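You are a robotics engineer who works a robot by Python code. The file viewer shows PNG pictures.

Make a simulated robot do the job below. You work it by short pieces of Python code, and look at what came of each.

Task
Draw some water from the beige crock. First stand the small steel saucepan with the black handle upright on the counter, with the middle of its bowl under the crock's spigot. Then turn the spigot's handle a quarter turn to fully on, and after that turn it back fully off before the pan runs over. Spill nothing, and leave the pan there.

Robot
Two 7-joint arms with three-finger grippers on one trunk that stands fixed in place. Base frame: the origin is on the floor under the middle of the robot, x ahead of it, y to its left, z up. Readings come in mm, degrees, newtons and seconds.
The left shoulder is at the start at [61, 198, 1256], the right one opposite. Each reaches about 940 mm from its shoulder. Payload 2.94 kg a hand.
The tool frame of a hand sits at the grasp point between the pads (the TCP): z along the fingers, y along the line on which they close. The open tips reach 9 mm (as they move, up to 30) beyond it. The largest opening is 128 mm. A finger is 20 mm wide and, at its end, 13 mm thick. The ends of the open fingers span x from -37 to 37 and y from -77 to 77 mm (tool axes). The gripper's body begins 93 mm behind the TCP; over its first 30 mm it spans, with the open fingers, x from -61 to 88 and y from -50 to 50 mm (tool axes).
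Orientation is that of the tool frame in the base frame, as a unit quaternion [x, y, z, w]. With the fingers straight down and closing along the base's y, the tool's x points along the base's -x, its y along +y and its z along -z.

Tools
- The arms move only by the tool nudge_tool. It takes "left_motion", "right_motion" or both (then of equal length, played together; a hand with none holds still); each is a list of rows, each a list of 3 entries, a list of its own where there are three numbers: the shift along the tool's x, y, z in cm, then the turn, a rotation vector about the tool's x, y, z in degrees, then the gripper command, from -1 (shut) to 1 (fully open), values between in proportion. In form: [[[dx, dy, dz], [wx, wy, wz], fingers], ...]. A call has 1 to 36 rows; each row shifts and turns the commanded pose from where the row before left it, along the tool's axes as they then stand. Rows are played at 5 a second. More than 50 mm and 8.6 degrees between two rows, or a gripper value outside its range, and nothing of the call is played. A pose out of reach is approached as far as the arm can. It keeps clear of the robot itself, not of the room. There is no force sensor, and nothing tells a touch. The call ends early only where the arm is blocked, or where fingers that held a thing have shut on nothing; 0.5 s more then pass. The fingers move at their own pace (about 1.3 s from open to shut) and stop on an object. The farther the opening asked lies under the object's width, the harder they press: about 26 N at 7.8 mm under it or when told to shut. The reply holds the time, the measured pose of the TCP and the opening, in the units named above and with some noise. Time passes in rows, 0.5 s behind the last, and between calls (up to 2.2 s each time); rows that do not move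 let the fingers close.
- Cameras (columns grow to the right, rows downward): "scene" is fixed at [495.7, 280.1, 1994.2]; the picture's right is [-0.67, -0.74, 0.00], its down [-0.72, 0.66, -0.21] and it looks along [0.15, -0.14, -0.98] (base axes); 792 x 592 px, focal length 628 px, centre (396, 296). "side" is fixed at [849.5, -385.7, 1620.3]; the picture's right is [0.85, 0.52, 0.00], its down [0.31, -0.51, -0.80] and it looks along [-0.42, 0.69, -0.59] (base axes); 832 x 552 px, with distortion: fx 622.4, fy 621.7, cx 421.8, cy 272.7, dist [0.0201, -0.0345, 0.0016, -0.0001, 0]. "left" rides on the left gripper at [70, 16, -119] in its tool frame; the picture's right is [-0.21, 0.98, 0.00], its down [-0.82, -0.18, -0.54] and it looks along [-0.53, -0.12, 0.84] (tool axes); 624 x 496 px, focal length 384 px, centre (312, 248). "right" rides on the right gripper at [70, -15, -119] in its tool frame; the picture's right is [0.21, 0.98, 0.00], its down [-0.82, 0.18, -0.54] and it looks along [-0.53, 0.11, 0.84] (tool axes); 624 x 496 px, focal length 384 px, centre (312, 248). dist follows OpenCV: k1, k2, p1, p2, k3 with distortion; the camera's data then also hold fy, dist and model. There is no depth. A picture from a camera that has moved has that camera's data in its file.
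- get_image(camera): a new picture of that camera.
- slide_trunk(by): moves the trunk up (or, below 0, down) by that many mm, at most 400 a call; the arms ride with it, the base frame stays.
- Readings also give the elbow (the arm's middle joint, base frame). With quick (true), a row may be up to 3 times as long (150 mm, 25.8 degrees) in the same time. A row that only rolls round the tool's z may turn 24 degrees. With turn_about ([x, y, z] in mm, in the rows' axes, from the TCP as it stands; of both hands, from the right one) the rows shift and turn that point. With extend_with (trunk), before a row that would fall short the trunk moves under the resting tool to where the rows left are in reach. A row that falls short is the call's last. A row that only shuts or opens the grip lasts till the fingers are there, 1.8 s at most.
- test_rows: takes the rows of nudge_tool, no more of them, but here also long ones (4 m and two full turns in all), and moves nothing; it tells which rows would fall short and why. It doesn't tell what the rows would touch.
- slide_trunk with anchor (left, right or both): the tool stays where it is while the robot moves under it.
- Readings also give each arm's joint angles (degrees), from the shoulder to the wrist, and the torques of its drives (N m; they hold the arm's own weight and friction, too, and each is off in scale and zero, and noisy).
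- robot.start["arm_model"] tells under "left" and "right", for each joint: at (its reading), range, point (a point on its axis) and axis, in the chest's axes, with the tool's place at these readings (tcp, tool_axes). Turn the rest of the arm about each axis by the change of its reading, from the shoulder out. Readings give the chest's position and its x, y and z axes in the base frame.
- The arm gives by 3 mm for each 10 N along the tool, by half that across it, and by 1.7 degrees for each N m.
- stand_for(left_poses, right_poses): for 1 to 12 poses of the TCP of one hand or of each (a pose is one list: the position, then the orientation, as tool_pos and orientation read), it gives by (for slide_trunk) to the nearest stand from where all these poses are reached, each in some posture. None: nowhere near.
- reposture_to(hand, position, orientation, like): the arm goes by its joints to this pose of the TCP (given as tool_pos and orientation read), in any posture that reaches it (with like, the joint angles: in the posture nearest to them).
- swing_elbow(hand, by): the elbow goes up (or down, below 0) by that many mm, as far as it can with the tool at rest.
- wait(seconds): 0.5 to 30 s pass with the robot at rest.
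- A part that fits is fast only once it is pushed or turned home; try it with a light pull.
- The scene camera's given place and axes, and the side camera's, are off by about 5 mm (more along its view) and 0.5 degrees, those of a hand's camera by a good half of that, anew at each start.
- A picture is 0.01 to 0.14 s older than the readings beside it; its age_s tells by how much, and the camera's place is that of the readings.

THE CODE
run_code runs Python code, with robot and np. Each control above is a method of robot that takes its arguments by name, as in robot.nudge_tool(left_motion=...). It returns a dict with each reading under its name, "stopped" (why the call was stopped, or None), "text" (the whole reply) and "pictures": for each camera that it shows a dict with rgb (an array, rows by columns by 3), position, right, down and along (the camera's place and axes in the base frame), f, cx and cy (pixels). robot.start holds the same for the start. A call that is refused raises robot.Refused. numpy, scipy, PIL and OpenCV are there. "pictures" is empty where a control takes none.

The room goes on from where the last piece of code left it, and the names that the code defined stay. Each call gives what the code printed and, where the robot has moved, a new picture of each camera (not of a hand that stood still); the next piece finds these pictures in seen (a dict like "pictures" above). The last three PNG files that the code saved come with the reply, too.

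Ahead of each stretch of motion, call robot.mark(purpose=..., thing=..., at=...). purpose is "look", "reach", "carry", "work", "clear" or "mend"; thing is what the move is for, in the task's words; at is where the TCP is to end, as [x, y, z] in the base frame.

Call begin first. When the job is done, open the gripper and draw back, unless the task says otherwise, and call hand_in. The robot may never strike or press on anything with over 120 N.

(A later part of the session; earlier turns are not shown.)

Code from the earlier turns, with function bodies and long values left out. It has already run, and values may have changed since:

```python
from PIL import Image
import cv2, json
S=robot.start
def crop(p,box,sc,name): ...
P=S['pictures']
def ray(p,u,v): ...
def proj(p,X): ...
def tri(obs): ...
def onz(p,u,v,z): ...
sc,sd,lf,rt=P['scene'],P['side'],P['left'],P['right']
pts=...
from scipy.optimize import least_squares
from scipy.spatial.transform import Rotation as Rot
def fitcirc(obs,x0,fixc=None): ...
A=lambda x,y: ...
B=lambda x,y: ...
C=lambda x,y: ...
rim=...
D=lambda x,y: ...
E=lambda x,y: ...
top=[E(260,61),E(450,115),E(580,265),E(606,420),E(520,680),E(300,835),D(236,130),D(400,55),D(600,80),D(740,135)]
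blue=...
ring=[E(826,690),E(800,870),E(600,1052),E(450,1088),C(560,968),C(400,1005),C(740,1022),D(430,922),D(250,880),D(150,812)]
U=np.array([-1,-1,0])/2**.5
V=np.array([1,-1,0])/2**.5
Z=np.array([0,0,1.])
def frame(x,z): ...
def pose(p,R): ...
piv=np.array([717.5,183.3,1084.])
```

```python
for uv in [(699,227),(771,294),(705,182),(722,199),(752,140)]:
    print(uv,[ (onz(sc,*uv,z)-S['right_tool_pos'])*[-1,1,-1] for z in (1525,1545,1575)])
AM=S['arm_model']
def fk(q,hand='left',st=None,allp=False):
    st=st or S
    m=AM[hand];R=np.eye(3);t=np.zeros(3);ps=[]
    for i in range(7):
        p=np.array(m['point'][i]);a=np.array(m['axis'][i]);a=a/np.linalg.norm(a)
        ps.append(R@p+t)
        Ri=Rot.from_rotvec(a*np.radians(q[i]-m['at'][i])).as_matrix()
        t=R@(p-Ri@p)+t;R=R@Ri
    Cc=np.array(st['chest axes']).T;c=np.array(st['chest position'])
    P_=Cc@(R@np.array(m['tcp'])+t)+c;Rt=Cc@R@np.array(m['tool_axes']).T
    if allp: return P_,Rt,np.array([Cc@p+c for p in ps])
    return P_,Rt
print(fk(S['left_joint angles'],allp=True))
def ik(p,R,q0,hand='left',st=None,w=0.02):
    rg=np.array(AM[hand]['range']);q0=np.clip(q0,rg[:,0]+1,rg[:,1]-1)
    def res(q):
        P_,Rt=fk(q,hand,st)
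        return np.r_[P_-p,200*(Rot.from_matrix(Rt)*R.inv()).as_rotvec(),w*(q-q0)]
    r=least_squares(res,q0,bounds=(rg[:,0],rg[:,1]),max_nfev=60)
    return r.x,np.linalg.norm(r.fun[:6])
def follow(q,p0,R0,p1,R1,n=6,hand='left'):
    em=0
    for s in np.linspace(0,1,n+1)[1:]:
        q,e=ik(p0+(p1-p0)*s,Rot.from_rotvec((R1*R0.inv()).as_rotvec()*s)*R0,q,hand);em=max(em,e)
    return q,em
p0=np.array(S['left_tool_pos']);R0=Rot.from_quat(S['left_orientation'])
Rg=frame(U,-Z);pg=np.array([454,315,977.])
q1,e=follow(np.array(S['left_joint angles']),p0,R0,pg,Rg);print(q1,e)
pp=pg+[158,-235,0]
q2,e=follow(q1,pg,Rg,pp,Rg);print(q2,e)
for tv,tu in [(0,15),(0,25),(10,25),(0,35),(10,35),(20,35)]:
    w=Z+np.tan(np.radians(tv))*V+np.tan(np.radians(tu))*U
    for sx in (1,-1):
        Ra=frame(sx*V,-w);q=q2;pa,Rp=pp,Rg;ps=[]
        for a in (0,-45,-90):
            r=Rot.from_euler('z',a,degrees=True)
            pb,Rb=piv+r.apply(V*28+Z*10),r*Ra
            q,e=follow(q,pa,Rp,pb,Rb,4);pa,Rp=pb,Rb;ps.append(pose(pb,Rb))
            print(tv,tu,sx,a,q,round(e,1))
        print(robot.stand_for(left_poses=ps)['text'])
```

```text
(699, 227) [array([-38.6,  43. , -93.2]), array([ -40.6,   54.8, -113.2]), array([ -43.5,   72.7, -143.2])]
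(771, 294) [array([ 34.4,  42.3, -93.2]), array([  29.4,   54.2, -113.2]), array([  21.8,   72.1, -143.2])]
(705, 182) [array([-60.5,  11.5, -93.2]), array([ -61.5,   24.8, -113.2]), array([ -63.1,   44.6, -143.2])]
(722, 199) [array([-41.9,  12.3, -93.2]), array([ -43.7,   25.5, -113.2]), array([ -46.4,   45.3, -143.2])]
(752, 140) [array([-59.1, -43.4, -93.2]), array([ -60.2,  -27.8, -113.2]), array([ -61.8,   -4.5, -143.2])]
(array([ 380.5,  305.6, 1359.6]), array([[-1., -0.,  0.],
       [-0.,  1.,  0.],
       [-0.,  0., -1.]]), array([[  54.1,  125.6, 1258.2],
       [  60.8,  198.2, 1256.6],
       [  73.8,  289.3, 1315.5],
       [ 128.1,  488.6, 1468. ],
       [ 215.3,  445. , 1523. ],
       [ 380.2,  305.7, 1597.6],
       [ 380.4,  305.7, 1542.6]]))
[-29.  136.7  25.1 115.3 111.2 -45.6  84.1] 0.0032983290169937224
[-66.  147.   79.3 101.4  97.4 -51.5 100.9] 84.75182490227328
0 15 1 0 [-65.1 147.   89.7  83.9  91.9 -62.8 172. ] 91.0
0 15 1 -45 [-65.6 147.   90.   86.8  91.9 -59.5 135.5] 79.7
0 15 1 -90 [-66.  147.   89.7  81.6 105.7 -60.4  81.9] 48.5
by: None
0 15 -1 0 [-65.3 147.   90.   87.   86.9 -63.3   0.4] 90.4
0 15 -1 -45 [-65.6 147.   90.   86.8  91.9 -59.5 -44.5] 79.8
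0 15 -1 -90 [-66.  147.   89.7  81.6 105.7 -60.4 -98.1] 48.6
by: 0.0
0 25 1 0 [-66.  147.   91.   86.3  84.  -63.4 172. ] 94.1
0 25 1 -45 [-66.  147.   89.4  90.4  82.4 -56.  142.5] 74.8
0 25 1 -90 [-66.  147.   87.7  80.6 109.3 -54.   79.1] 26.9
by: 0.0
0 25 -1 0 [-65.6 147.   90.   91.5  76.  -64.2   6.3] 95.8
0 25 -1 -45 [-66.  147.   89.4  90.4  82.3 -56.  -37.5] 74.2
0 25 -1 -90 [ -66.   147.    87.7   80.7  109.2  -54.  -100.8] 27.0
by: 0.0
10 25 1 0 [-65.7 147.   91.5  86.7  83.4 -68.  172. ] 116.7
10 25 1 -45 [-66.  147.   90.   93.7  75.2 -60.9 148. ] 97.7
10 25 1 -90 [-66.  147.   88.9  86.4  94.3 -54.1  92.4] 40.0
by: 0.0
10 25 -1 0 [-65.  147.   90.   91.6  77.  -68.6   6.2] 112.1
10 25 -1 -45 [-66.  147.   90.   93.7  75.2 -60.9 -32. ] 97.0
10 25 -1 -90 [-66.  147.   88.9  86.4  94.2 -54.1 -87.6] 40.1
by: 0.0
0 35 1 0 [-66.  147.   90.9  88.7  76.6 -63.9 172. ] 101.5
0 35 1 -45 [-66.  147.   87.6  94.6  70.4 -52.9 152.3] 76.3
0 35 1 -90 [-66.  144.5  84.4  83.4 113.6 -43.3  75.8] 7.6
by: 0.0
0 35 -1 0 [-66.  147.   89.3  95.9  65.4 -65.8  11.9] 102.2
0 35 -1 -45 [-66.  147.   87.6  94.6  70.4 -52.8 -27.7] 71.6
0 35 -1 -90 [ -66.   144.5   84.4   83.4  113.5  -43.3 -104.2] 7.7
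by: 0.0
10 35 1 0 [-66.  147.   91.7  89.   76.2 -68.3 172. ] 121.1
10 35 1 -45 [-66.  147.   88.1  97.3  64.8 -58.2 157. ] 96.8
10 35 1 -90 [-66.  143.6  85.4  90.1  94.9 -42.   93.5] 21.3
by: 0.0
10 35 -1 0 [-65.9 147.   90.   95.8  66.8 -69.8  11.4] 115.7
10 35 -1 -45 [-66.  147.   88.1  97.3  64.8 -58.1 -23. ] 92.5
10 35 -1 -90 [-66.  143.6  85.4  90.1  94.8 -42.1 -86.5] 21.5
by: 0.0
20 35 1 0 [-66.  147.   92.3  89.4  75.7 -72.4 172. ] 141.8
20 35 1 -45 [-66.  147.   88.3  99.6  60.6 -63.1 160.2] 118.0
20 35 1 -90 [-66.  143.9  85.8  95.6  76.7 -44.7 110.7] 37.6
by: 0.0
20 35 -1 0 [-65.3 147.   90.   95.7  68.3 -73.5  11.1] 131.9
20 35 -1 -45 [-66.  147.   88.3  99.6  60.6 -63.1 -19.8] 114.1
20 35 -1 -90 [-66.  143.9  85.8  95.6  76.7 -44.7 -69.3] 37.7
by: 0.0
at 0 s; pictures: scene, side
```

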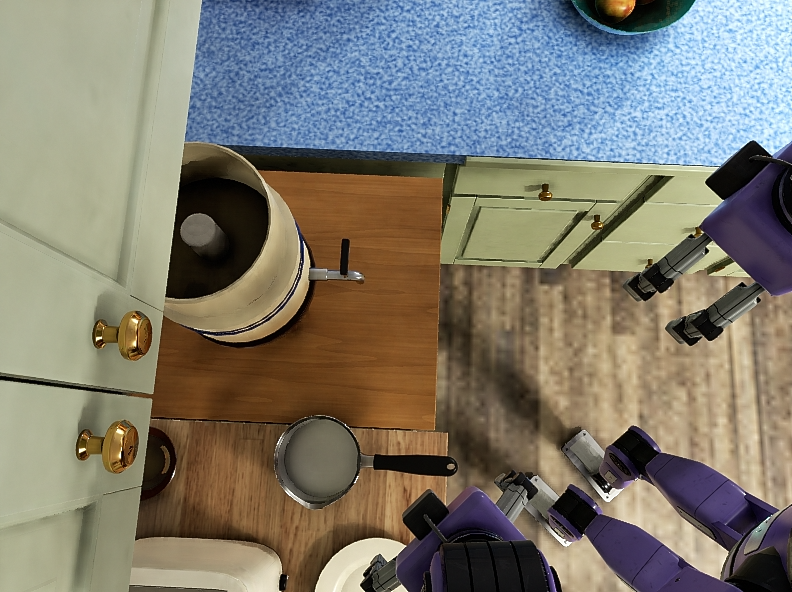

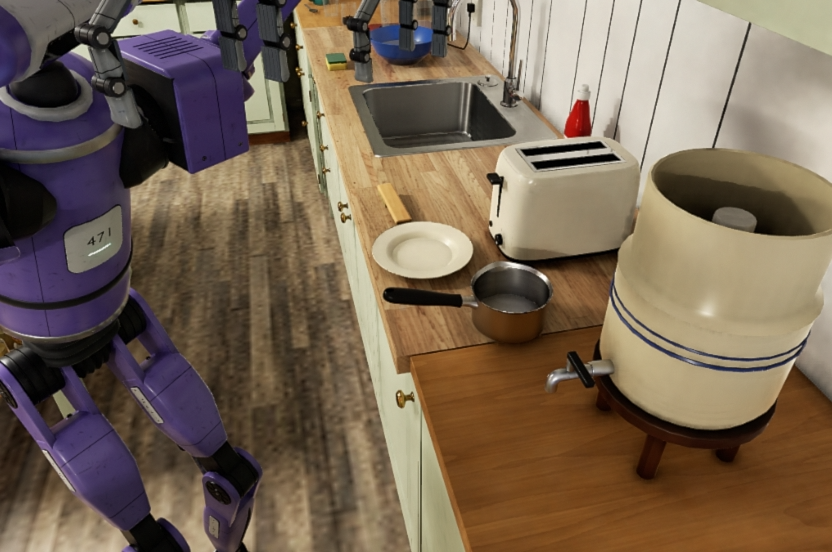

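```python
qn=np.array([90,50,-10,70,90,-70,60.])
for nm,p,R in [('pre',pg+[0,0,130],Rg),('g',pg,Rg),('place',pp,Rg)]:
    for qs in (qn,np.array([60,75,0,110,100,-70,80.])):
        q,e=ik(p,R,qs);print(nm,q,round(e,1),fk(q,allp=True)[2][3])
q2,e=ik(pp,Rg,qn)
for tv,tu in [(0,15),(0,25),(10,25),(0,35),(10,35),(20,35)]:
    w=Z+np.tan(np.radians(tv))*V+np.tan(np.radians(tu))*U
    for sx in (1,-1):
        Ra=frame(sx*V,-w);q=q2;pa,Rp=pp,Rg;ps=[]
        for a in (0,-45,-90):
            r=Rot.from_euler('z',a,degrees=True)
            pb,Rb=piv+r.apply(V*28+Z*10),r*Ra
            q,e=follow(q,pa,Rp,pb,Rb,4);pa,Rp=pb,Rb;ps.append(pose(pb,Rb))
            print(tv,tu,sx,a,q,round(e,1),fk(q,allp=True)[2][3])
```

```text
pre [ 60.5  91.7 -24.1 119.8  99.1 -98.6  91.9] 0.0 [ 204.8  535.8 1289.7]
pre [  56.9   88.5  -18.3  119.6   97.4 -102.3   92.4] 0.0 [ 209.5  535.  1269.4]
g [ 47.7  85.  -28.6 120.4  83.9 -88.3  91.5] 0.0 [ 200.2  537.  1228.3]
g [ 45.1  82.5 -24.3 120.3  82.6 -91.2  91.1] 0.0 [ 198.7  535.7 1212.1]
place [  81.    42.7  -46.    88.4   69.3 -103.    99.7] 0.0 [ 397.5  332.5 1150.4]
place [  81.1   42.7  -46.1   88.4   69.4 -102.8   99.8] 0.0 [ 397.7  332.8 1151.1]
0 15 1 0 [  92.8   39.7  -38.    67.2   50.9 -109.   168.2] 0.0 [ 427.7  295.7 1213.1]
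0 15 1 -45 [  87.7   47.2  -36.9   79.6   61.3 -101.4  129.9] 0.0 [ 405.8  347.5 1203.6]
0 15 1 -90 [ 84.9  52.1 -34.6  80.2  74.1 -97.6  83.8] 0.0 [ 389.2  378.3 1203.9]
0 15 -1 0 [100.9  46.7 -58.1  67.5  68.1 -99.3  -6. ] 0.0 [ 425.8  316.7 1266.4]
0 15 -1 -45 [ 96.6  54.8 -55.7  80.   74.7 -90.5 -45.7] 0.0 [ 402.   368.4 1261.4]
0 15 -1 -90 [ 92.9  59.3 -52.   80.6  85.6 -87.2 -94.3] 0.0 [ 383.9  397.3 1256. ]
0 25 1 0 [  90.5   39.6  -39.4   74.9   42.  -109.5  171.3] 0.0 [ 423.8  299.2 1198.4]
0 25 1 -45 [ 82.8  50.2 -35.8  90.1  55.4 -95.6 134.3] 0.0 [ 389.   371.8 1186.8]
0 25 1 -90 [ 78.4  55.6 -30.2  87.3  75.2 -88.4  84.4] 0.0 [ 364.8  407.6 1185.6]
0 25 -1 0 [101.8  48.2 -63.5  75.3  62.1 -97.8   0.7] 0.0 [ 423.4  323.4 1271.5]
0 25 -1 -45 [ 95.9  60.2 -60.   90.6  69.6 -81.4 -38.2] 0.0 [ 384.8  396.7 1269.1]
0 25 -1 -90 [ 90.   65.8 -53.6  87.9  88.8 -73.9 -93.5] 0.0 [ 357.4  431.8 1259.6]
10 25 1 0 [  95.5   35.7  -44.1   64.8   41.5 -113.7  170.1] 0.0 [ 436.1  265.7 1217.5]
10 25 1 -45 [  87.1   48.6  -42.3   89.1   50.8 -100.5  138.3] 0.0 [ 401.9  354.5 1201.5]
10 25 1 -90 [ 79.6  58.5 -36.   94.2  68.6 -85.2  92.4] 0.0 [ 360.4  417.6 1198.4]
10 25 -1 0 [ 105.2   42.3  -66.9   65.1   62.4 -103.9   -1.8] 0.0 [ 436.5  283.2 1278.4]
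10 25 -1 -45 [ 99.9  56.8 -64.9  89.5  64.9 -87.9 -33.8] 0.0 [ 399.5  373.1 1278.8]
10 25 -1 -90 [ 93.1  67.8 -59.5  94.8  79.8 -71.1 -83.5] 0.0 [ 354.4  435.4 1275.5]
0 35 1 0 [  87.3   37.9  -39.1   80.9   30.  -111.1  172. ] 0.0 [ 419.5  295.5 1176. ]
0 35 1 -45 [ 77.   51.3 -33.3  98.8  46.5 -90.8 137.5] 0.0 [ 371.5  388.  1162.9]
0 35 1 -90 [ 70.9  57.7 -24.9  93.   75.5 -78.9  83.8] 0.0 [ 338.4  430.1 1162.7]
0 35 -1 0 [103.2  48.9 -69.6  81.5  55.4 -97.3   7.2] 0.0 [ 423.   324.4 1277.7]
0 35 -1 -45 [ 97.   65.1 -66.5  99.6  61.7 -72.3 -29. ] 0.0 [ 369.2  417.7 1282.4]
0 35 -1 -90 [ 89.1  72.6 -58.9  93.9  92.7 -57.8 -93.8] 0.0 [ 330.1  460.2 1272.6]
10 35 1 0 [  91.9   34.9  -43.3   72.3   30.2 -115.   172. ] 0.1 [ 431.2  268.  1193.9]
10 35 1 -45 [ 81.4  50.1 -39.7  97.9  42.1 -96.1 142. ] 0.0 [ 385.8  373.  1177.7]
10 35 1 -90 [ 72.3  61.1 -30.9  99.2  68.4 -75.2  92.8] 0.0 [ 333.8  441.3 1178.9]
10 35 -1 0 [ 105.8   43.6  -72.1   72.7   56.7 -102.9    5.4] 0.0 [ 434.7  289.6 1281.5]
10 35 -1 -45 [100.4  61.4 -70.3  98.5  57.7 -80.1 -24.5] 0.0 [ 385.4  395.1 1288.7]
10 35 -1 -90 [ 93.1  74.2 -65.3 100.1  81.2 -55.1 -81.1] 0.0 [ 328.   461.4 1289.8]
20 35 1 0 [  98.9   32.4  -52.9   59.8   36.3 -115.   172. ] 7.5 [ 442.3  237.4 1227.3]
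20 35 1 -45 [ 88.8  50.6 -51.3  95.9  42.1 -99.1 148.8] 0.0 [ 400.9  360.4 1211.5]
20 35 1 -90 [ 78.8  66.9 -44.4 104.7  62.  -69.7 105.2] 0.0 [ 333.   452.9 1220.3]
20 35 -1 0 [ 108.1   37.7  -74.8   62.    57.5 -107.6    2.6] 0.0 [ 443.5  250.1 1283.1]
20 35 -1 -45 [103.6  57.2 -74.2  96.3  54.8 -87.6 -21. ] 0.0 [ 401.3  368.8 1294.3]
20 35 -1 -90 [ 97.2  74.4 -71.5 105.3  68.5 -55.9 -67.7] 0.0 [ 331.1  457.3 1303.4]
at 0 s; pictures: none, as the robot has not moved
```

```python
# handle centre line: scene gives vertical plane, side/left give height
def onplane(p,u,v,o0,n):
    o,d=ray(p,u,v);return o+d*((o0-o)@n)/(d@n)
h0=np.array([481.6,342.7,965.6])
for o in [B(360,243),B(300,238),B(240,231),B(180,225),B(120,221),B(80,220),C(495,300),C(400,248),C(300,190),C(200,135)]:
    X=onplane(*o,h0,V);print(X,round((X-h0)@U,1))
for o,z in [(A(460,1048),966),(A(540,1051),975),(A(620,1056),985),(A(700,1061),994),(A(760,1065),1000)]:
    X=onz(*o,z);print(X,round((X-h0)@U,1),round((X-h0)@V,1))
ppre=np.array([452,313,1090.])
qa=np.array(S['left_joint angles']);qb,e=ik(ppre,Rg,np.array([62,90,-28,120,99,-95,92.]));print(qb,e)
for s in np.linspace(0,1,9):
    P_,Rt,ps=fk(qa+(qb-qa)*s,allp=True);print(P_,np.round(Rt[:,2]*100),ps[3],ps[5])
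```

```text
[479.3 340.4 963.7] 3.3
[460.7 321.8 971.3] 29.5
[442.5 303.6 979.8] 55.3
[424.7 285.8 987.7] 80.5
[407.1 268.2 994.4] 105.4
[395.5 256.6 997.9] 121.7
[480.6 341.7 964.5] 1.4
[452.7 313.8 977.8] 40.8
[425.8 286.9 986.8] 78.9
[401.1 262.2 998.5] 113.9
[480.5 340.  966. ] 2.7 1.2
[458.6 317.  975. ] 34.4 1.9
[436.7 294.9 985. ] 65.6 2.0
[415.1 273.3 994. ] 96.1 2.1
[ 399.   257.3 1000. ] 118.7 2.0
[ 60.8  92.8 -27.8 121.   98.3 -95.   92. ] 0.0006134496873472305
[ 380.5  305.6 1359.6] [   0.    0. -100.] [ 128.1  488.6 1468. ] [ 380.2  305.7 1597.6]
[ 390.3  331.9 1330.7] [   1.   -0. -100.] [ 123.5  504.1 1446.6] [ 387.3  332.9 1568.7]
[ 399.7  351.8 1298.4] [   2.   -1. -100.] [ 123.   517.5 1423.7] [ 395.6  353.8 1536.3]
[ 409.1  364.2 1263.4] [   2.   -1. -100.] [ 126.7  528.3 1399.9] [ 405.2  367.3 1501.4]
[ 418.6  368.8 1227.1] [   1.   -2. -100.] [ 134.5  536.3 1376. ] [ 415.7  372.6 1465. ]
[ 428.1  365.4 1190.5] [   1.   -2. -100.] [ 146.3  541.3 1352.7] [ 426.6  369.5 1428.4]
[ 437.2  354.4 1154.8] [   0.   -1. -100.] [ 161.7  543.1 1330.9] [ 436.9  358.  1392.8]
[ 445.4  336.5 1121.1] [  -0.   -1. -100.] [ 180.3  541.5 1311.1] [ 445.7  338.8 1359. ]
[ 452.  313. 1090.] [  -0.   -0. -100.] [ 201.5  536.6 1294. ] [ 451.9  313.1 1328. ]
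at 0 s; pictures: none, as the robot has not moved
```

```python
robot.mark(purpose="reach",thing="small steel saucepan with the black handle",at=[452,313,985])
ppre=np.array([452,313,1075.])
r=robot.reposture_to(hand="left",position=ppre.tolist(),orientation=Rg.as_quat().tolist(),like=[60,89,-27,121,96,-95,92])
print(r['text']);last=r
```

```text
t: 2.5
left_tool_pos: [452.2, 312.1, 1074.8]
left_orientation: [-0.384, 0.923, 0.0, -0.001]
left_gripper_width: 128.2
left_joint angles: [57.1, 90.9, -25.8, 121.1, 96.0, -94.9, 92.4]
left_joint torques: [14.04, 15.43, 9.72, -0.73, 0.22, -0.18, -0.06]
left_elbow: [203.0, 537.7, 1279.9]
right_tool_pos: [411.6, -41.5, 1431.6]
right_orientation: [0.001, 1.0, 0.0, 0.0]
right_gripper_width: 128.0
right_joint angles: [144.9, 59.5, -66.4, 93.6, -49.1, 114.8, -100.5]
right_joint torques: [19.31, 2.19, 8.74, -5.84, -0.04, -0.02, -0.04]
right_elbow: [333.0, -328.6, 1509.6]
trunk travel left (down, up): [-470.0, 78.0]
chest position: [35.1, -0.4, 1266.8]
chest axes: [[0.9298, -0.0001, -0.368], [0.0001, 1.0, -0.0001], [0.368, 0.0, 0.9298]]
at 3 s; pictures: scene, left, side
```

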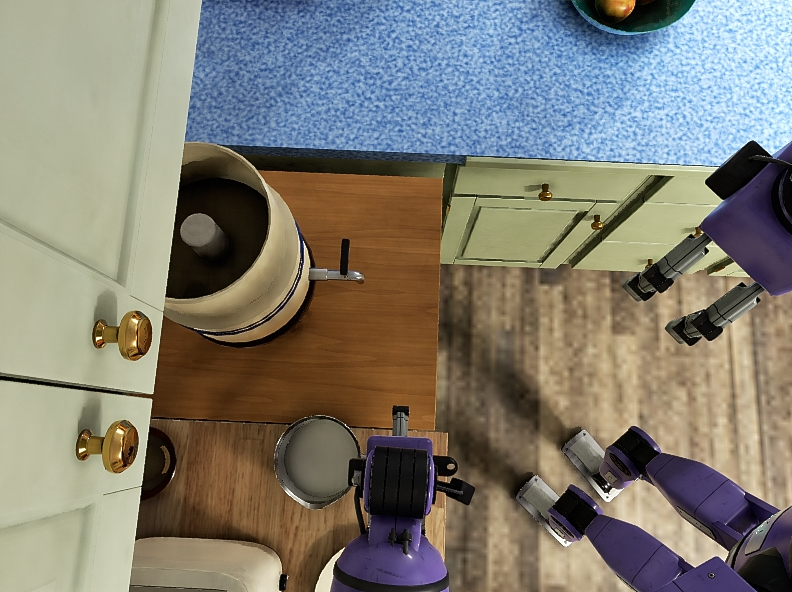

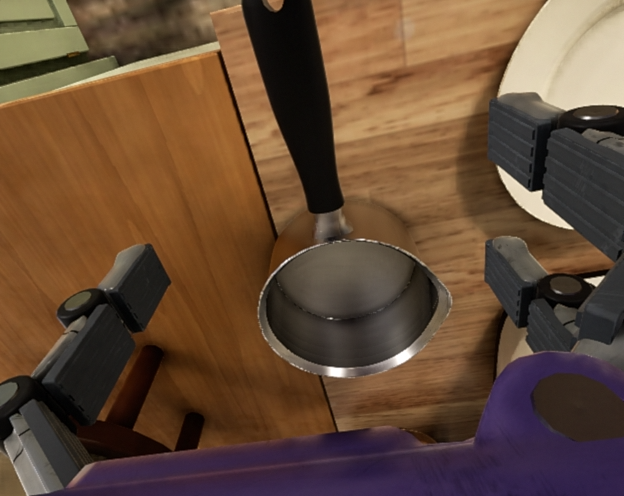

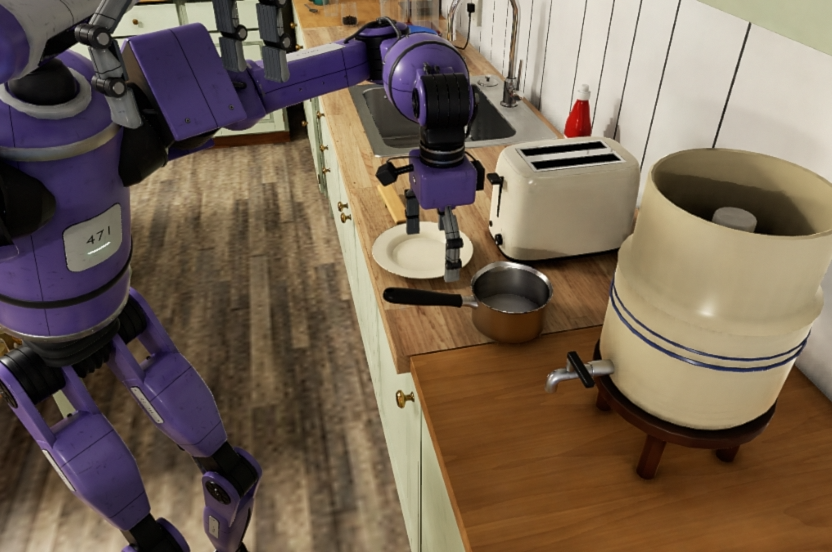

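```python
P1=dict(seen);l1=P1['left']
print(tri([(sc,373.5,462),(lf,354.5,145),(sd,462,299),(l1,326,210)]))
print(tri([(sc,450.3,466.2),(lf,274.8,100.8),(l1,273,3)]))
print(tri([(sc,434.5,429.5),(lf,274.5,127),(sd,410,356.5),(l1,218,52)]))
for uv,z in [((325,203),966),((314,150),974),((298,90),985),((284,40),993)]:
    X=onz(l1,*uv,z);print(X,round((X-h0)@U,1),round((X-h0)@V,1))
print(fitcirc(rim+[(l1,258,312),(l1,340,378),(l1,345,238),(l1,280,264),(l1,285,357)],[540,400,975,68]))
crop(l1,(200,0,470,400),3,'a.png')
def rows_from(cur,wps):
    """cur=(p,R); wps list of (p,R,g) one per row"""
    p,R=cur;rows=[]
    for pn,Rn,g in wps:
        rows.append([(R.inv().apply(pn-p)/10).tolist(),np.degrees((R.inv()*Rn).as_rotvec()).tolist(),float(g)])
        p,R=pn,Rn
    return rows
def cur(r): return np.array(r['left_tool_pos'],float),Rot.from_quat(r['left_orientation'])
G=lambda w:w/64.-1
```

```text
(array([482.1, 342.9, 966.8]), [array([-1. ,  0.1]), array([-0.1,  0.9]), array([-0.2, -0.5]), array([-0.1, -3.2])])
(array([398.6, 257.9, 997.1]), [array([-1. , -0.1]), array([0.8, 0.9]), array([-0.9, -7.8])])
(array([449.4, 234.2, 906. ]), [array([-0.1,  0.8]), array([-0.4, -0.1]), array([1., 0.]), array([-1.4, -1.4])])
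[480.4 341.1 966. ] 2.0 0.3
[452.2 314.2 974. ] 40.9 -0.6
[427.3 288.2 985. ] 77.0 0.1
[410.9 270.8 993. ] 100.9 0.8
(array([544.7, 403.3, 977.6,  68.8]), array([-0.2, -0.3, -0.8, -0. ,  1.3, -0.2, -2.2,  1.1, -1. ,  1.1,  3.5,
       -0.9,  0.4,  0.9, -1. ,  1.5, -1.4,  0.9, -2.1,  3.5, -0.8, -1.7,
       -1.9]))
at 3 s; pictures: a.png
```

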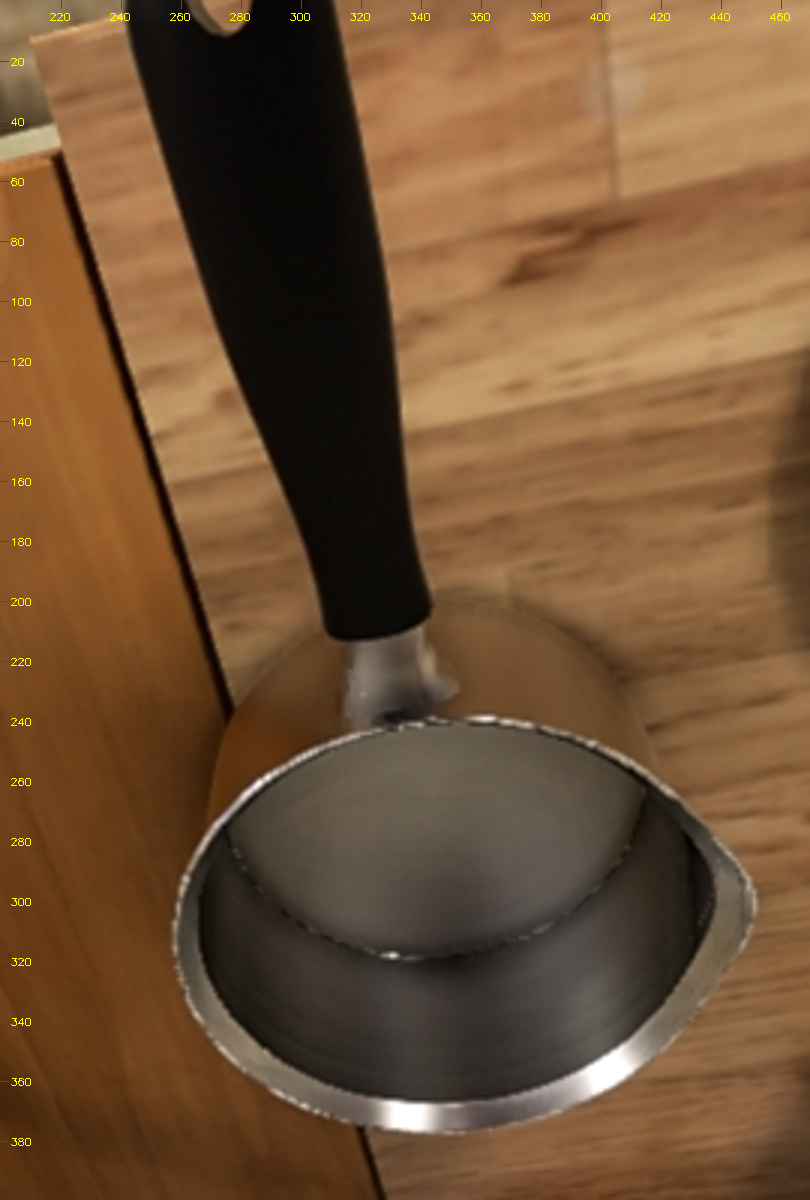

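```python
pg=np.array([453.,313.8,984.])
c=cur(last)
wps=[(c[0]+(pg-c[0])*s,Rg,G(w)) for s,w in zip([.12,.35,.6,.82,.95,1],[100,75,55,48,48,48])]
r=robot.nudge_tool(left_motion=rows_from(c,wps));print(r['text']);last=r
```

```text
t: 4.1
left_tool_pos: [451.7, 315.7, 985.3]
left_orientation: [-0.38, 0.925, 0.001, 0.001]
left_gripper_width: 47.8
left_joint angles: [49.4, 86.7, -30.6, 121.0, 85.4, -87.2, 91.4]
left_joint torques: [13.82, 15.3, 9.94, 1.24, 0.04, -0.09, 0.08]
left_elbow: [199.3, 539.0, 1243.1]
right_tool_pos: [411.4, -41.6, 1431.9]
right_orientation: [0.001, 1.0, 0.001, 0.0]
right_gripper_width: 128.0
right_joint angles: [144.9, 59.6, -66.4, 93.6, -49.1, 114.9, -100.5]
right_joint torques: [18.2, 2.03, 8.07, -5.79, -0.22, -0.14, -0.1]
right_elbow: [333.0, -328.6, 1509.6]
left joints allow a turn about the tool's z of: [260.0, -80.0]
trunk travel left (down, up): [-470.0, 78.0]
chest position: [34.9, -0.5, 1266.7]
chest axes: [[0.9298, 0.0, -0.368], [0.0, 1.0, 0.0], [0.368, 0.0, 0.9298]]
at 4 s; pictures: scene, left, side
```

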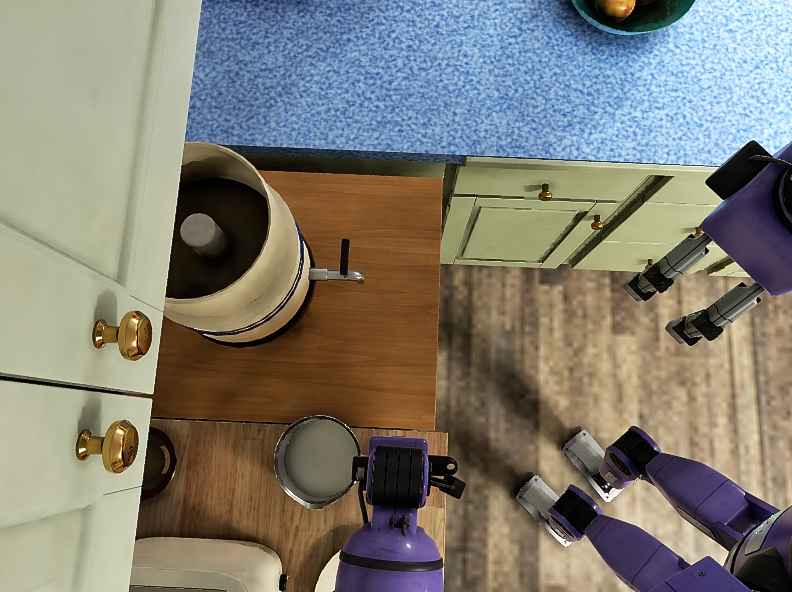

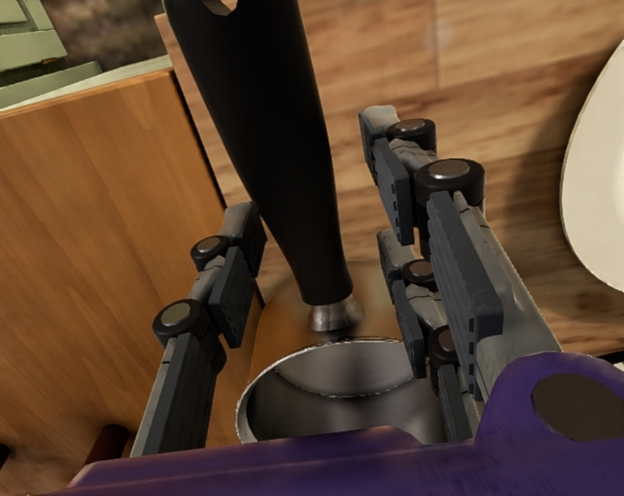

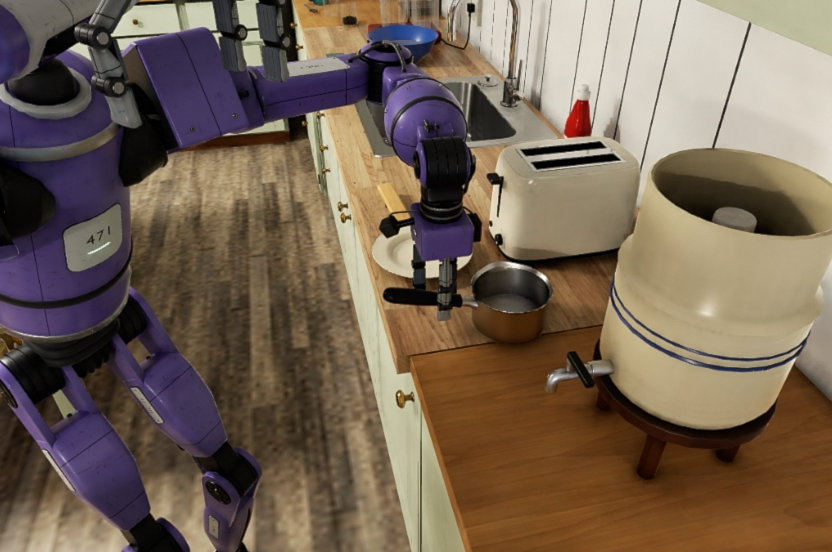

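```python
P2=dict(seen);l2=P2['left'];r2=last
crop(l2,(140,80,500,400),3,'a.png')
crop(P2['side'],(380,240,490,330),9,'b.png')
def tool(r,X):
    p,R=cur(r);return R.inv().apply(X-p)
def ontool(pic,r,u,v,ax,val):
    p,R=cur(r);n=R.as_matrix()[:,ax]
    return tool(r,onplane(pic,u,v,p+n*val,n))
print(ontool(l2,r2,255,202,0,10),ontool(l2,r2,267,240,0,-10),ontool(l2,r2,360,110,0,37),ontool(l2,r2,364,158,0,17),ontool(l2,r2,377,233,0,-17),ontool(l2,r2,381,265,0,-37))
```

```text
[ 10.  -19.7  19.7] [-10.  -20.8  23.1] [37.  26.1 15.6] [17.  25.5 23.8] [-17.   26.1  23.4] [-37.   26.   27.3]
at 4 s; pictures: a.png, b.png
```

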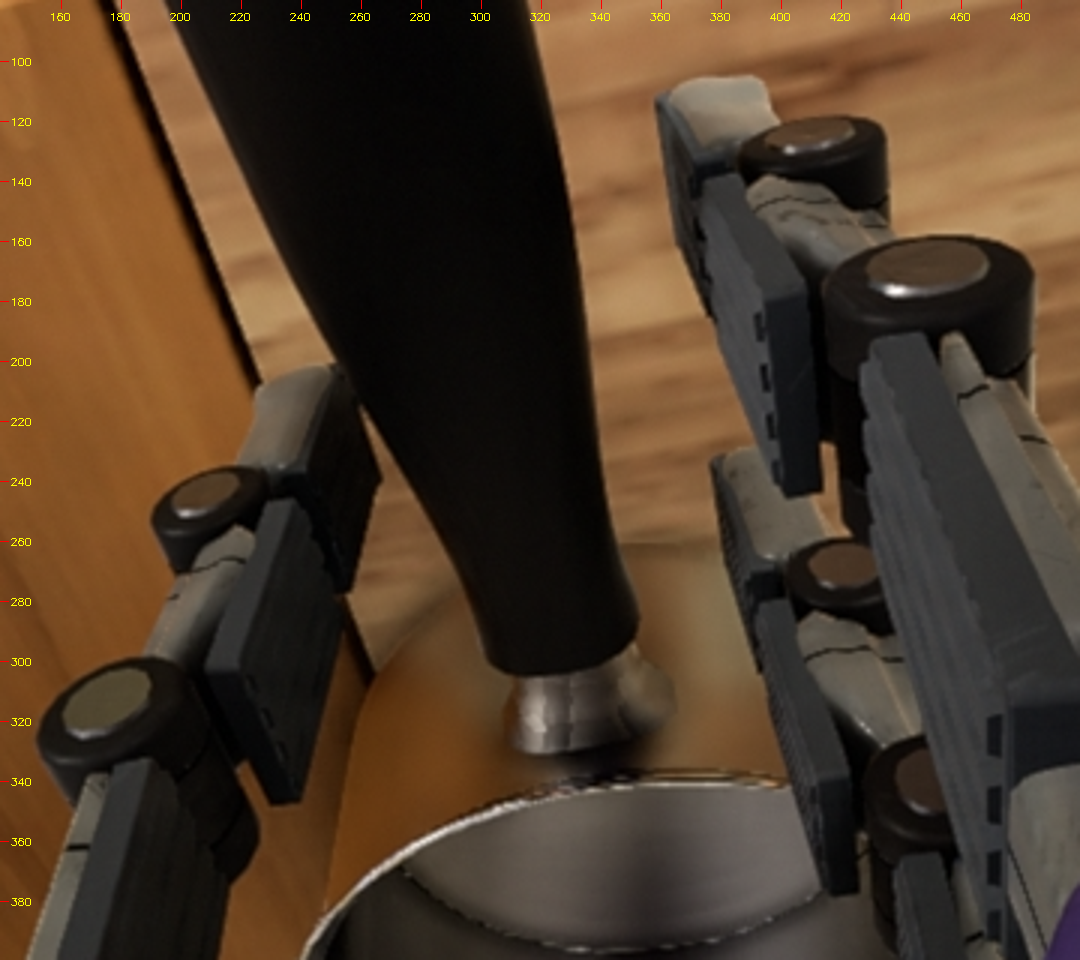

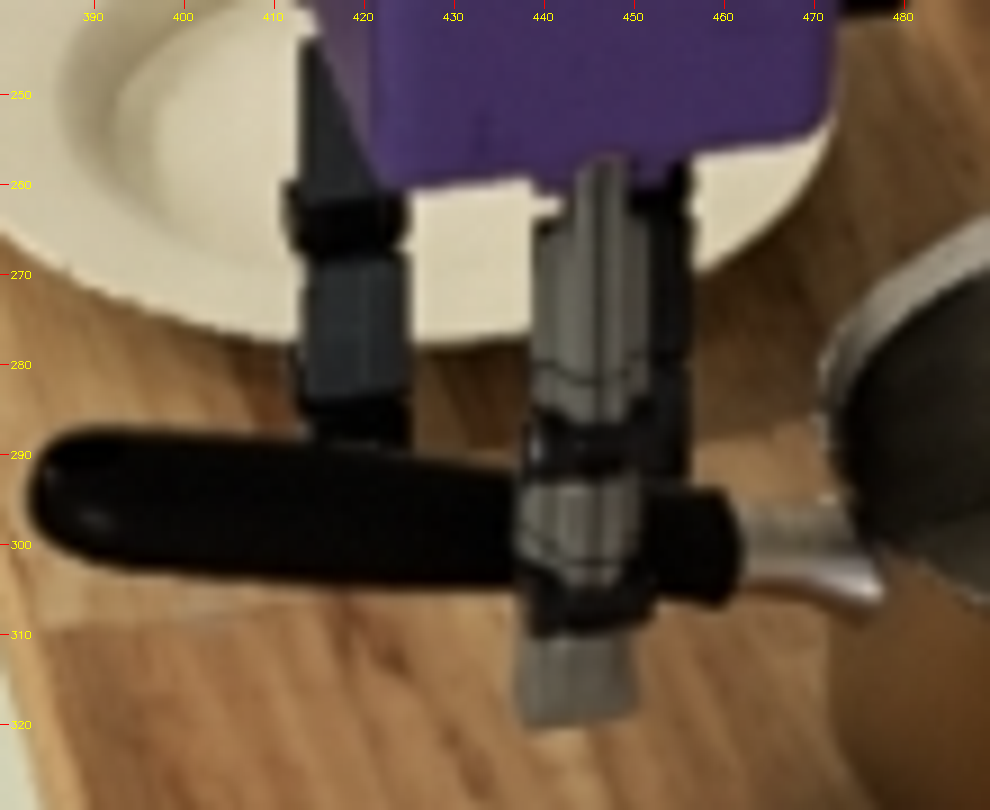

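```python
print(ontool(P2['side'],r2,443.5,320,1,-35),ontool(P2['side'],r2,444,306,1,-38))
c=cur(last)
pg=np.array([453.,314.2,986.5])
r=robot.nudge_tool(left_motion=rows_from(c,[(pg,c[1],G(40)),(pg,c[1],-1),(pg,c[1],-1)]));print(r['text']);last=r
```

```text
[ -0.6 -35.   30.3] [  0.  -38.   -1.9]
t: 5.2
left_tool_pos: [453.2, 313.4, 985.3]
left_orientation: [-0.38, 0.925, 0.001, 0.001]
left_gripper_width: 26.6
left_joint angles: [50.0, 86.2, -30.8, 120.7, 85.3, -87.7, 91.5]
left_joint torques: [13.88, 15.32, 9.74, 1.23, 0.18, 0.0, 0.05]
left_elbow: [204.0, 536.6, 1241.1]
right_tool_pos: [411.4, -41.6, 1431.8]
right_orientation: [0.0, 1.0, 0.001, 0.0]
right_gripper_width: 128.0
right_joint angles: [144.9, 59.5, -66.4, 93.6, -49.1, 114.9, -100.5]
right_joint torques: [18.96, 2.14, 8.35, -5.19, -0.11, -0.05, -0.09]
right_elbow: [333.0, -328.6, 1509.6]
left joints allow a turn about the tool's z of: [260.0, -80.0]
trunk travel left (down, up): [-470.0, 78.0]
chest position: [34.9, -0.5, 1266.7]
chest axes: [[0.9298, 0.0, -0.368], [0.0, 1.0, 0.0], [0.368, 0.0, 0.9298]]
at 5 s; pictures: scene, left, side
```

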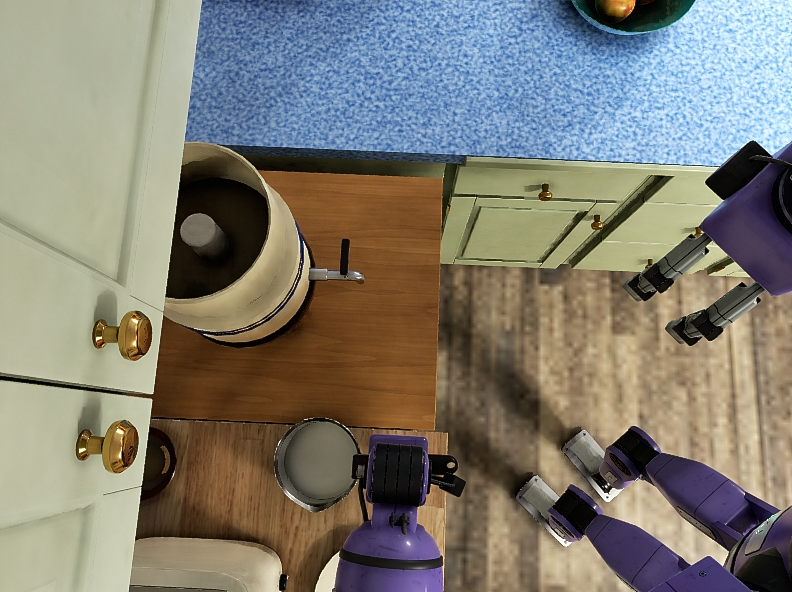

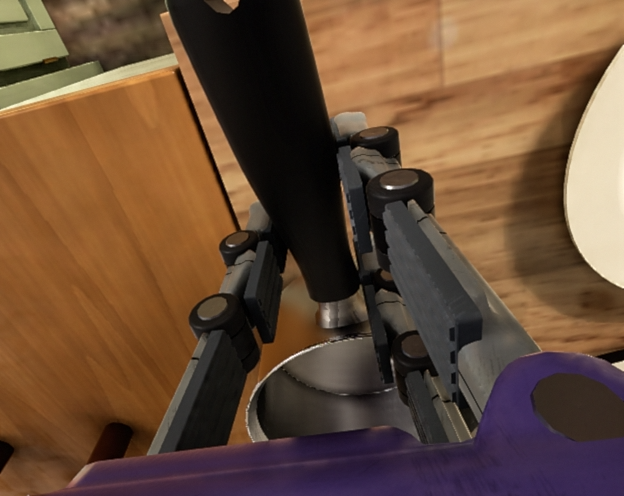

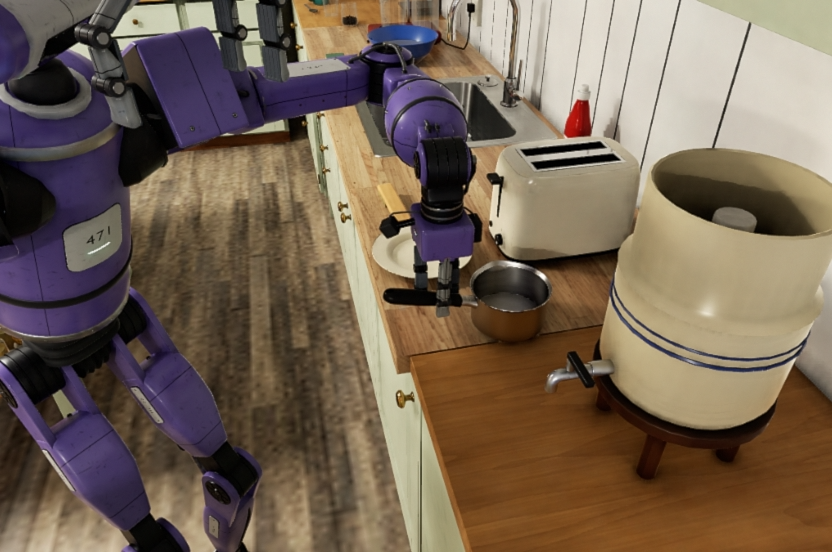

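```python
P3=dict(seen);r3=last
robot.mark(purpose="carry",thing="small steel saucepan with the black handle",at=[614,75,986])
c=cur(last)
offs=[(0,0,5),(0,0,15),(3,6,26),(12,22,32),(25,48,33),(38,78,33),(48,103,33),(53,118,33)]
wps=[(c[0]+U*a+V*b+Z*h,c[1],-1) for a,b,h in offs]
rows=rows_from(c,wps)
r=robot.nudge_tool(left_motion=rows);print(r['text']);last=r
```

```text
t: 7.3
left_tool_pos: [500.3, 192.7, 1018.9]
left_orientation: [-0.381, 0.924, 0.001, 0.002]
left_gripper_width: 27.4
left_joint angles: [71.7, 67.9, -40.5, 116.9, 83.0, -101.1, 105.9]
left_joint torques: [22.43, 10.91, 10.54, 1.06, -0.18, -0.18, 0.03]
left_elbow: [311.7, 469.2, 1194.1]
right_tool_pos: [411.7, -41.7, 1431.7]
right_orientation: [0.001, 1.0, 0.0, 0.0]
right_gripper_width: 128.0
right_joint angles: [145.6, 59.5, -66.2, 93.2, -49.0, 115.3, -100.4]
right_joint torques: [19.6, 2.18, 8.29, -5.75, -0.01, -0.02, 0.05]
right_elbow: [333.8, -329.4, 1507.2]
left joints allow a turn about the tool's z of: [270.0, -70.0]
trunk travel left (down, up): [-470.0, 78.0]
chest position: [36.1, 0.1, 1262.2]
chest axes: [[0.9272, -0.0001, -0.3745], [0.0001, 1.0, -0.0001], [0.3745, 0.0, 0.9272]]
at 7 s; pictures: scene, left, side
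```

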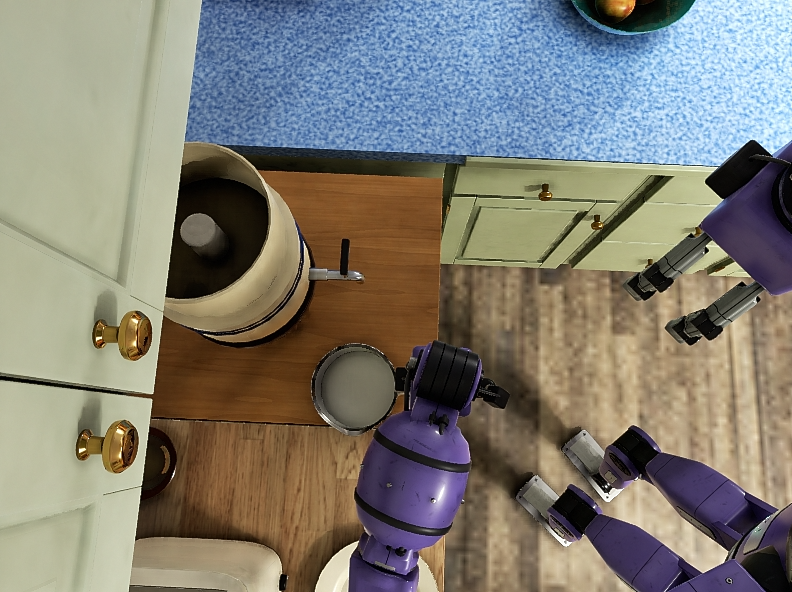

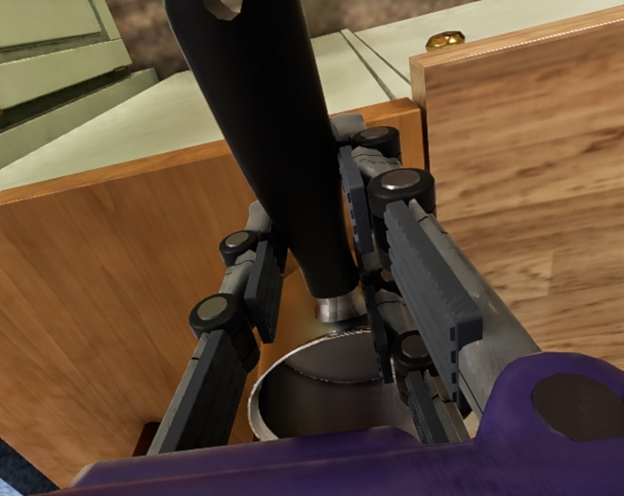

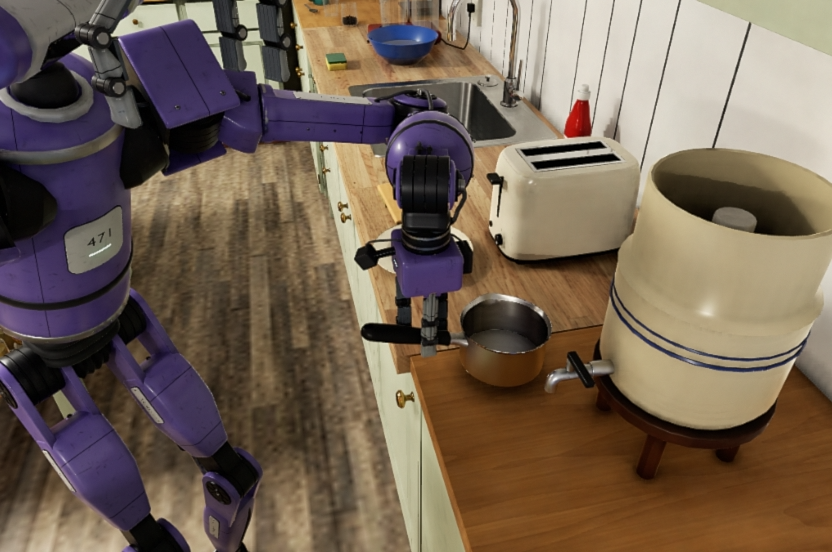

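```python
P4=dict(seen);r4=last
def overlay(p,curves,box,s,name):
    im=Image.fromarray(p['rgb']).crop(box);a=np.array(im.resize((im.width*s,im.height*s),Image.BICUBIC)).copy()
    for cv in curves:
        for q in np.atleast_2d(proj(p,cv)):
            cv2.circle(a,(int((q[0]-box[0]+.5)*s),int((q[1]-box[1]+.5)*s)),2,(0,255,0),-1)
    Image.fromarray(a).save(name)
def circ(c,r,n=36):
    t=np.linspace(0,2*np.pi,n,endpoint=False);return np.array(c)+r*np.stack([np.cos(t),np.sin(t),0*t],1)
pc=np.array([541.5,406,977.2])+cur(r4)[0]-cur(r3)[0];print(pc)
overlay(P4['scene'],[circ(pc,68.7)],(295,330,415,450),8,'a.png')
overlay(P4['side'],[circ(pc,68.7)],(445,280,565,400),8,'b.png')
```

```text
[ 588.6  285.3 1010.8]
at 7 s; pictures: a.png, b.png
```

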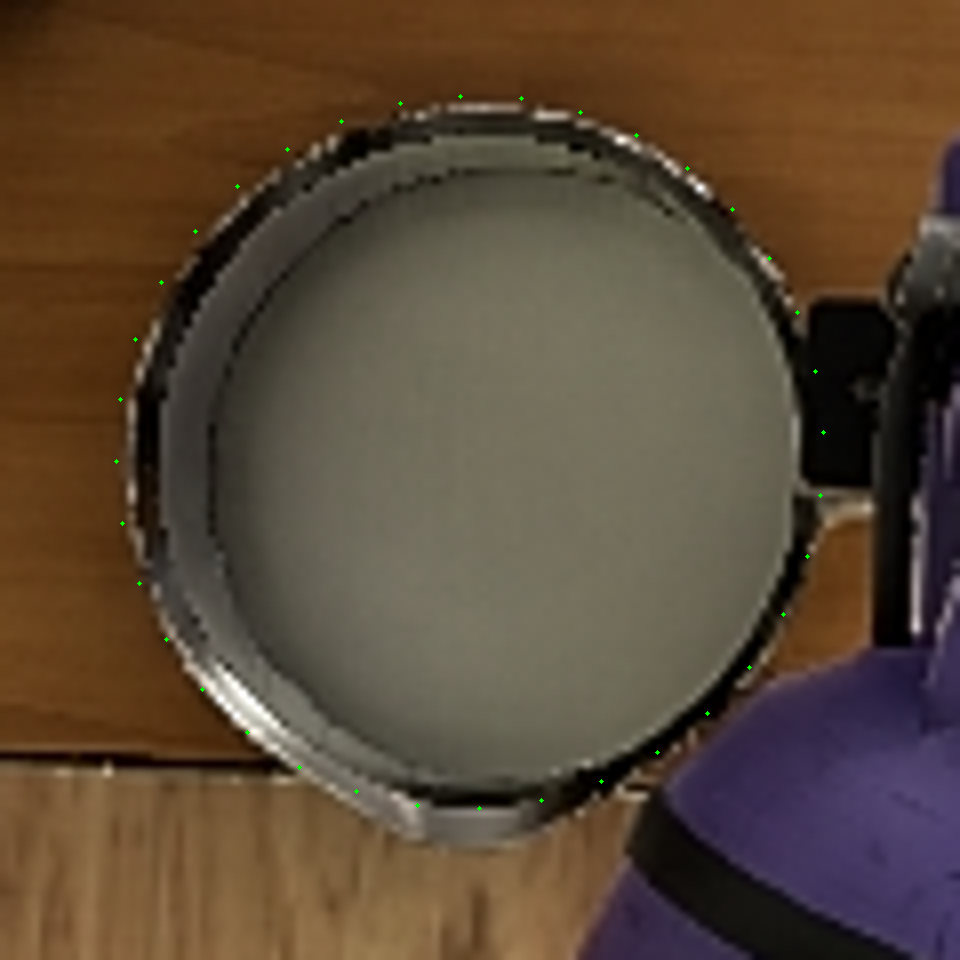

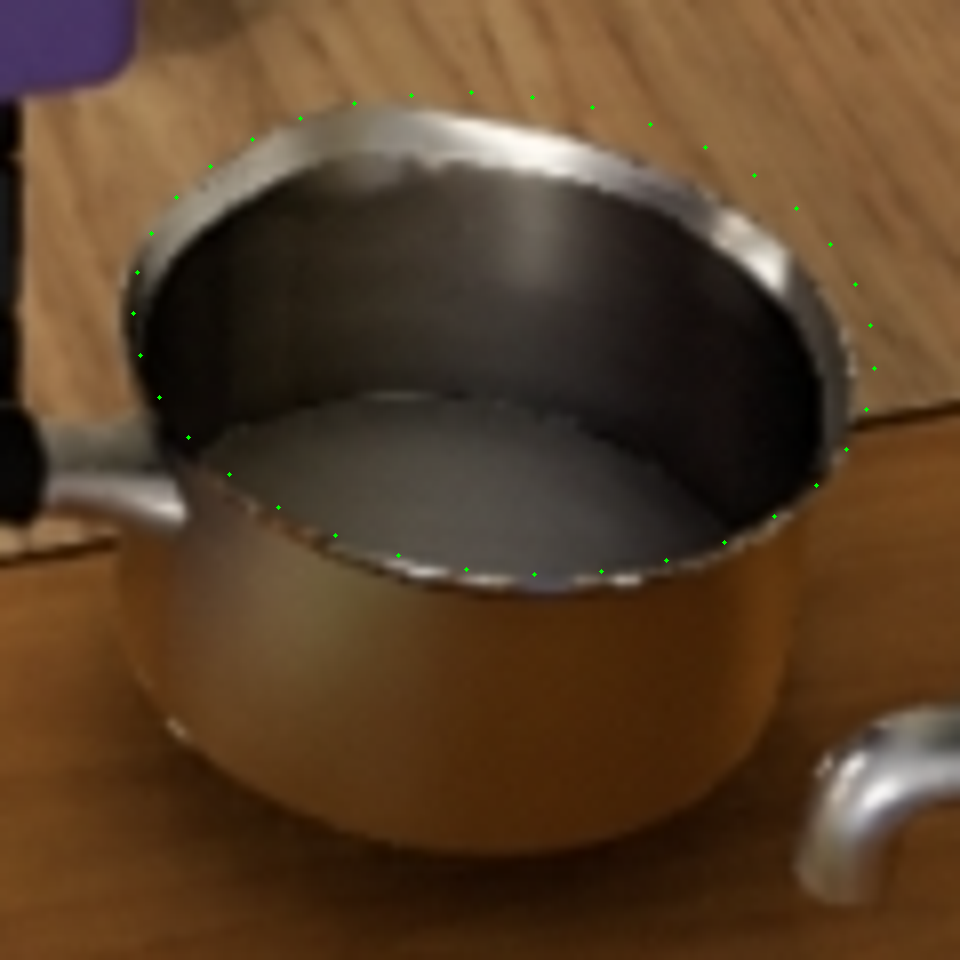

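```python
c=cur(last)
pt=np.array([614.3,74.8,985.3])
d=pt-c[0];d[2]=0;print(d@U,d@V)
prof=[(.07,2,33),(.22,6,32),(.42,9,29),(.62,9,26),(.8,7,23),(.92,4,20),(.98,1,15),(1,0,9),(1,0,4),(1,0,1),(1,0,0)]
wps=[(np.r_[(c[0]+d*s+U*a)[:2],pt[2]+h],c[1],-1) for s,a,h in prof]
rows=rows_from(c,wps)
t=robot.test_rows(left_motion=rows);print(t['text'])
```

```text
2.757716446627567 163.9780625571603
every row is in reach
at 7 s; pictures: scene, side
```

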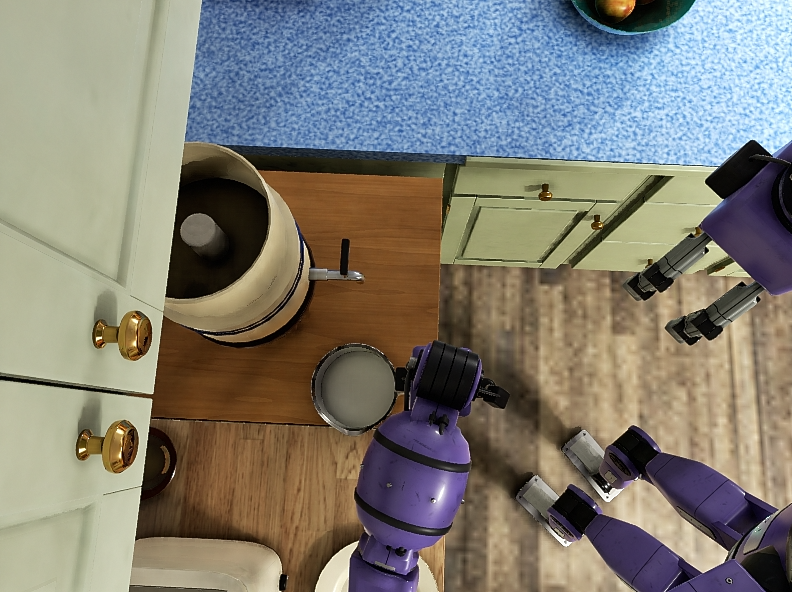

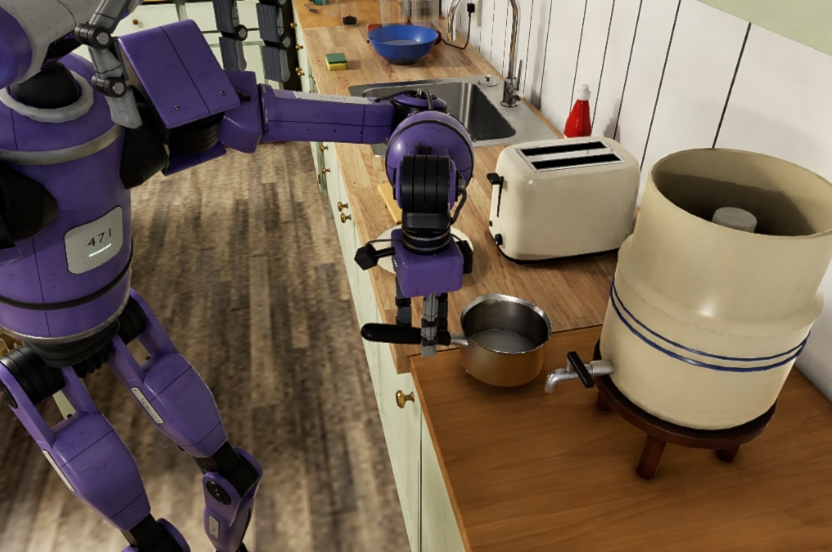

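```python
r=robot.nudge_tool(left_motion=rows);print(r['text']);last=r
```

```text
t: 9.7
left_tool_pos: [615.0, 74.6, 987.2]
left_orientation: [-0.381, 0.924, 0.007, 0.009]
left_gripper_width: 27.4
left_joint angles: [86.9, 45.4, -54.2, 88.5, 74.5, -98.8, 102.4]
left_joint torques: [26.5, 7.34, 9.76, 2.66, 0.32, 0.15, -0.09]
left_elbow: [409.3, 335.2, 1186.7]
right_tool_pos: [411.5, -41.6, 1431.5]
right_orientation: [0.0, 1.0, 0.001, 0.0]
right_gripper_width: 128.0
right_joint angles: [145.4, 59.5, -66.2, 93.3, -49.0, 115.2, -100.4]
right_joint torques: [18.75, 2.54, 8.3, -6.04, -0.02, 0.01, -0.01]
right_elbow: [333.8, -329.4, 1507.2]
left joints allow a turn about the tool's z of: [150.0, -70.0]
trunk travel left (down, up): [-470.0, 78.0]
chest position: [36.1, 0.5, 1264.2]
chest axes: [[0.9279, 0.0, -0.3728], [0.0, 1.0, 0.0], [0.3728, 0.0, 0.9279]]
at 10 s; pictures: scene, left, side
```

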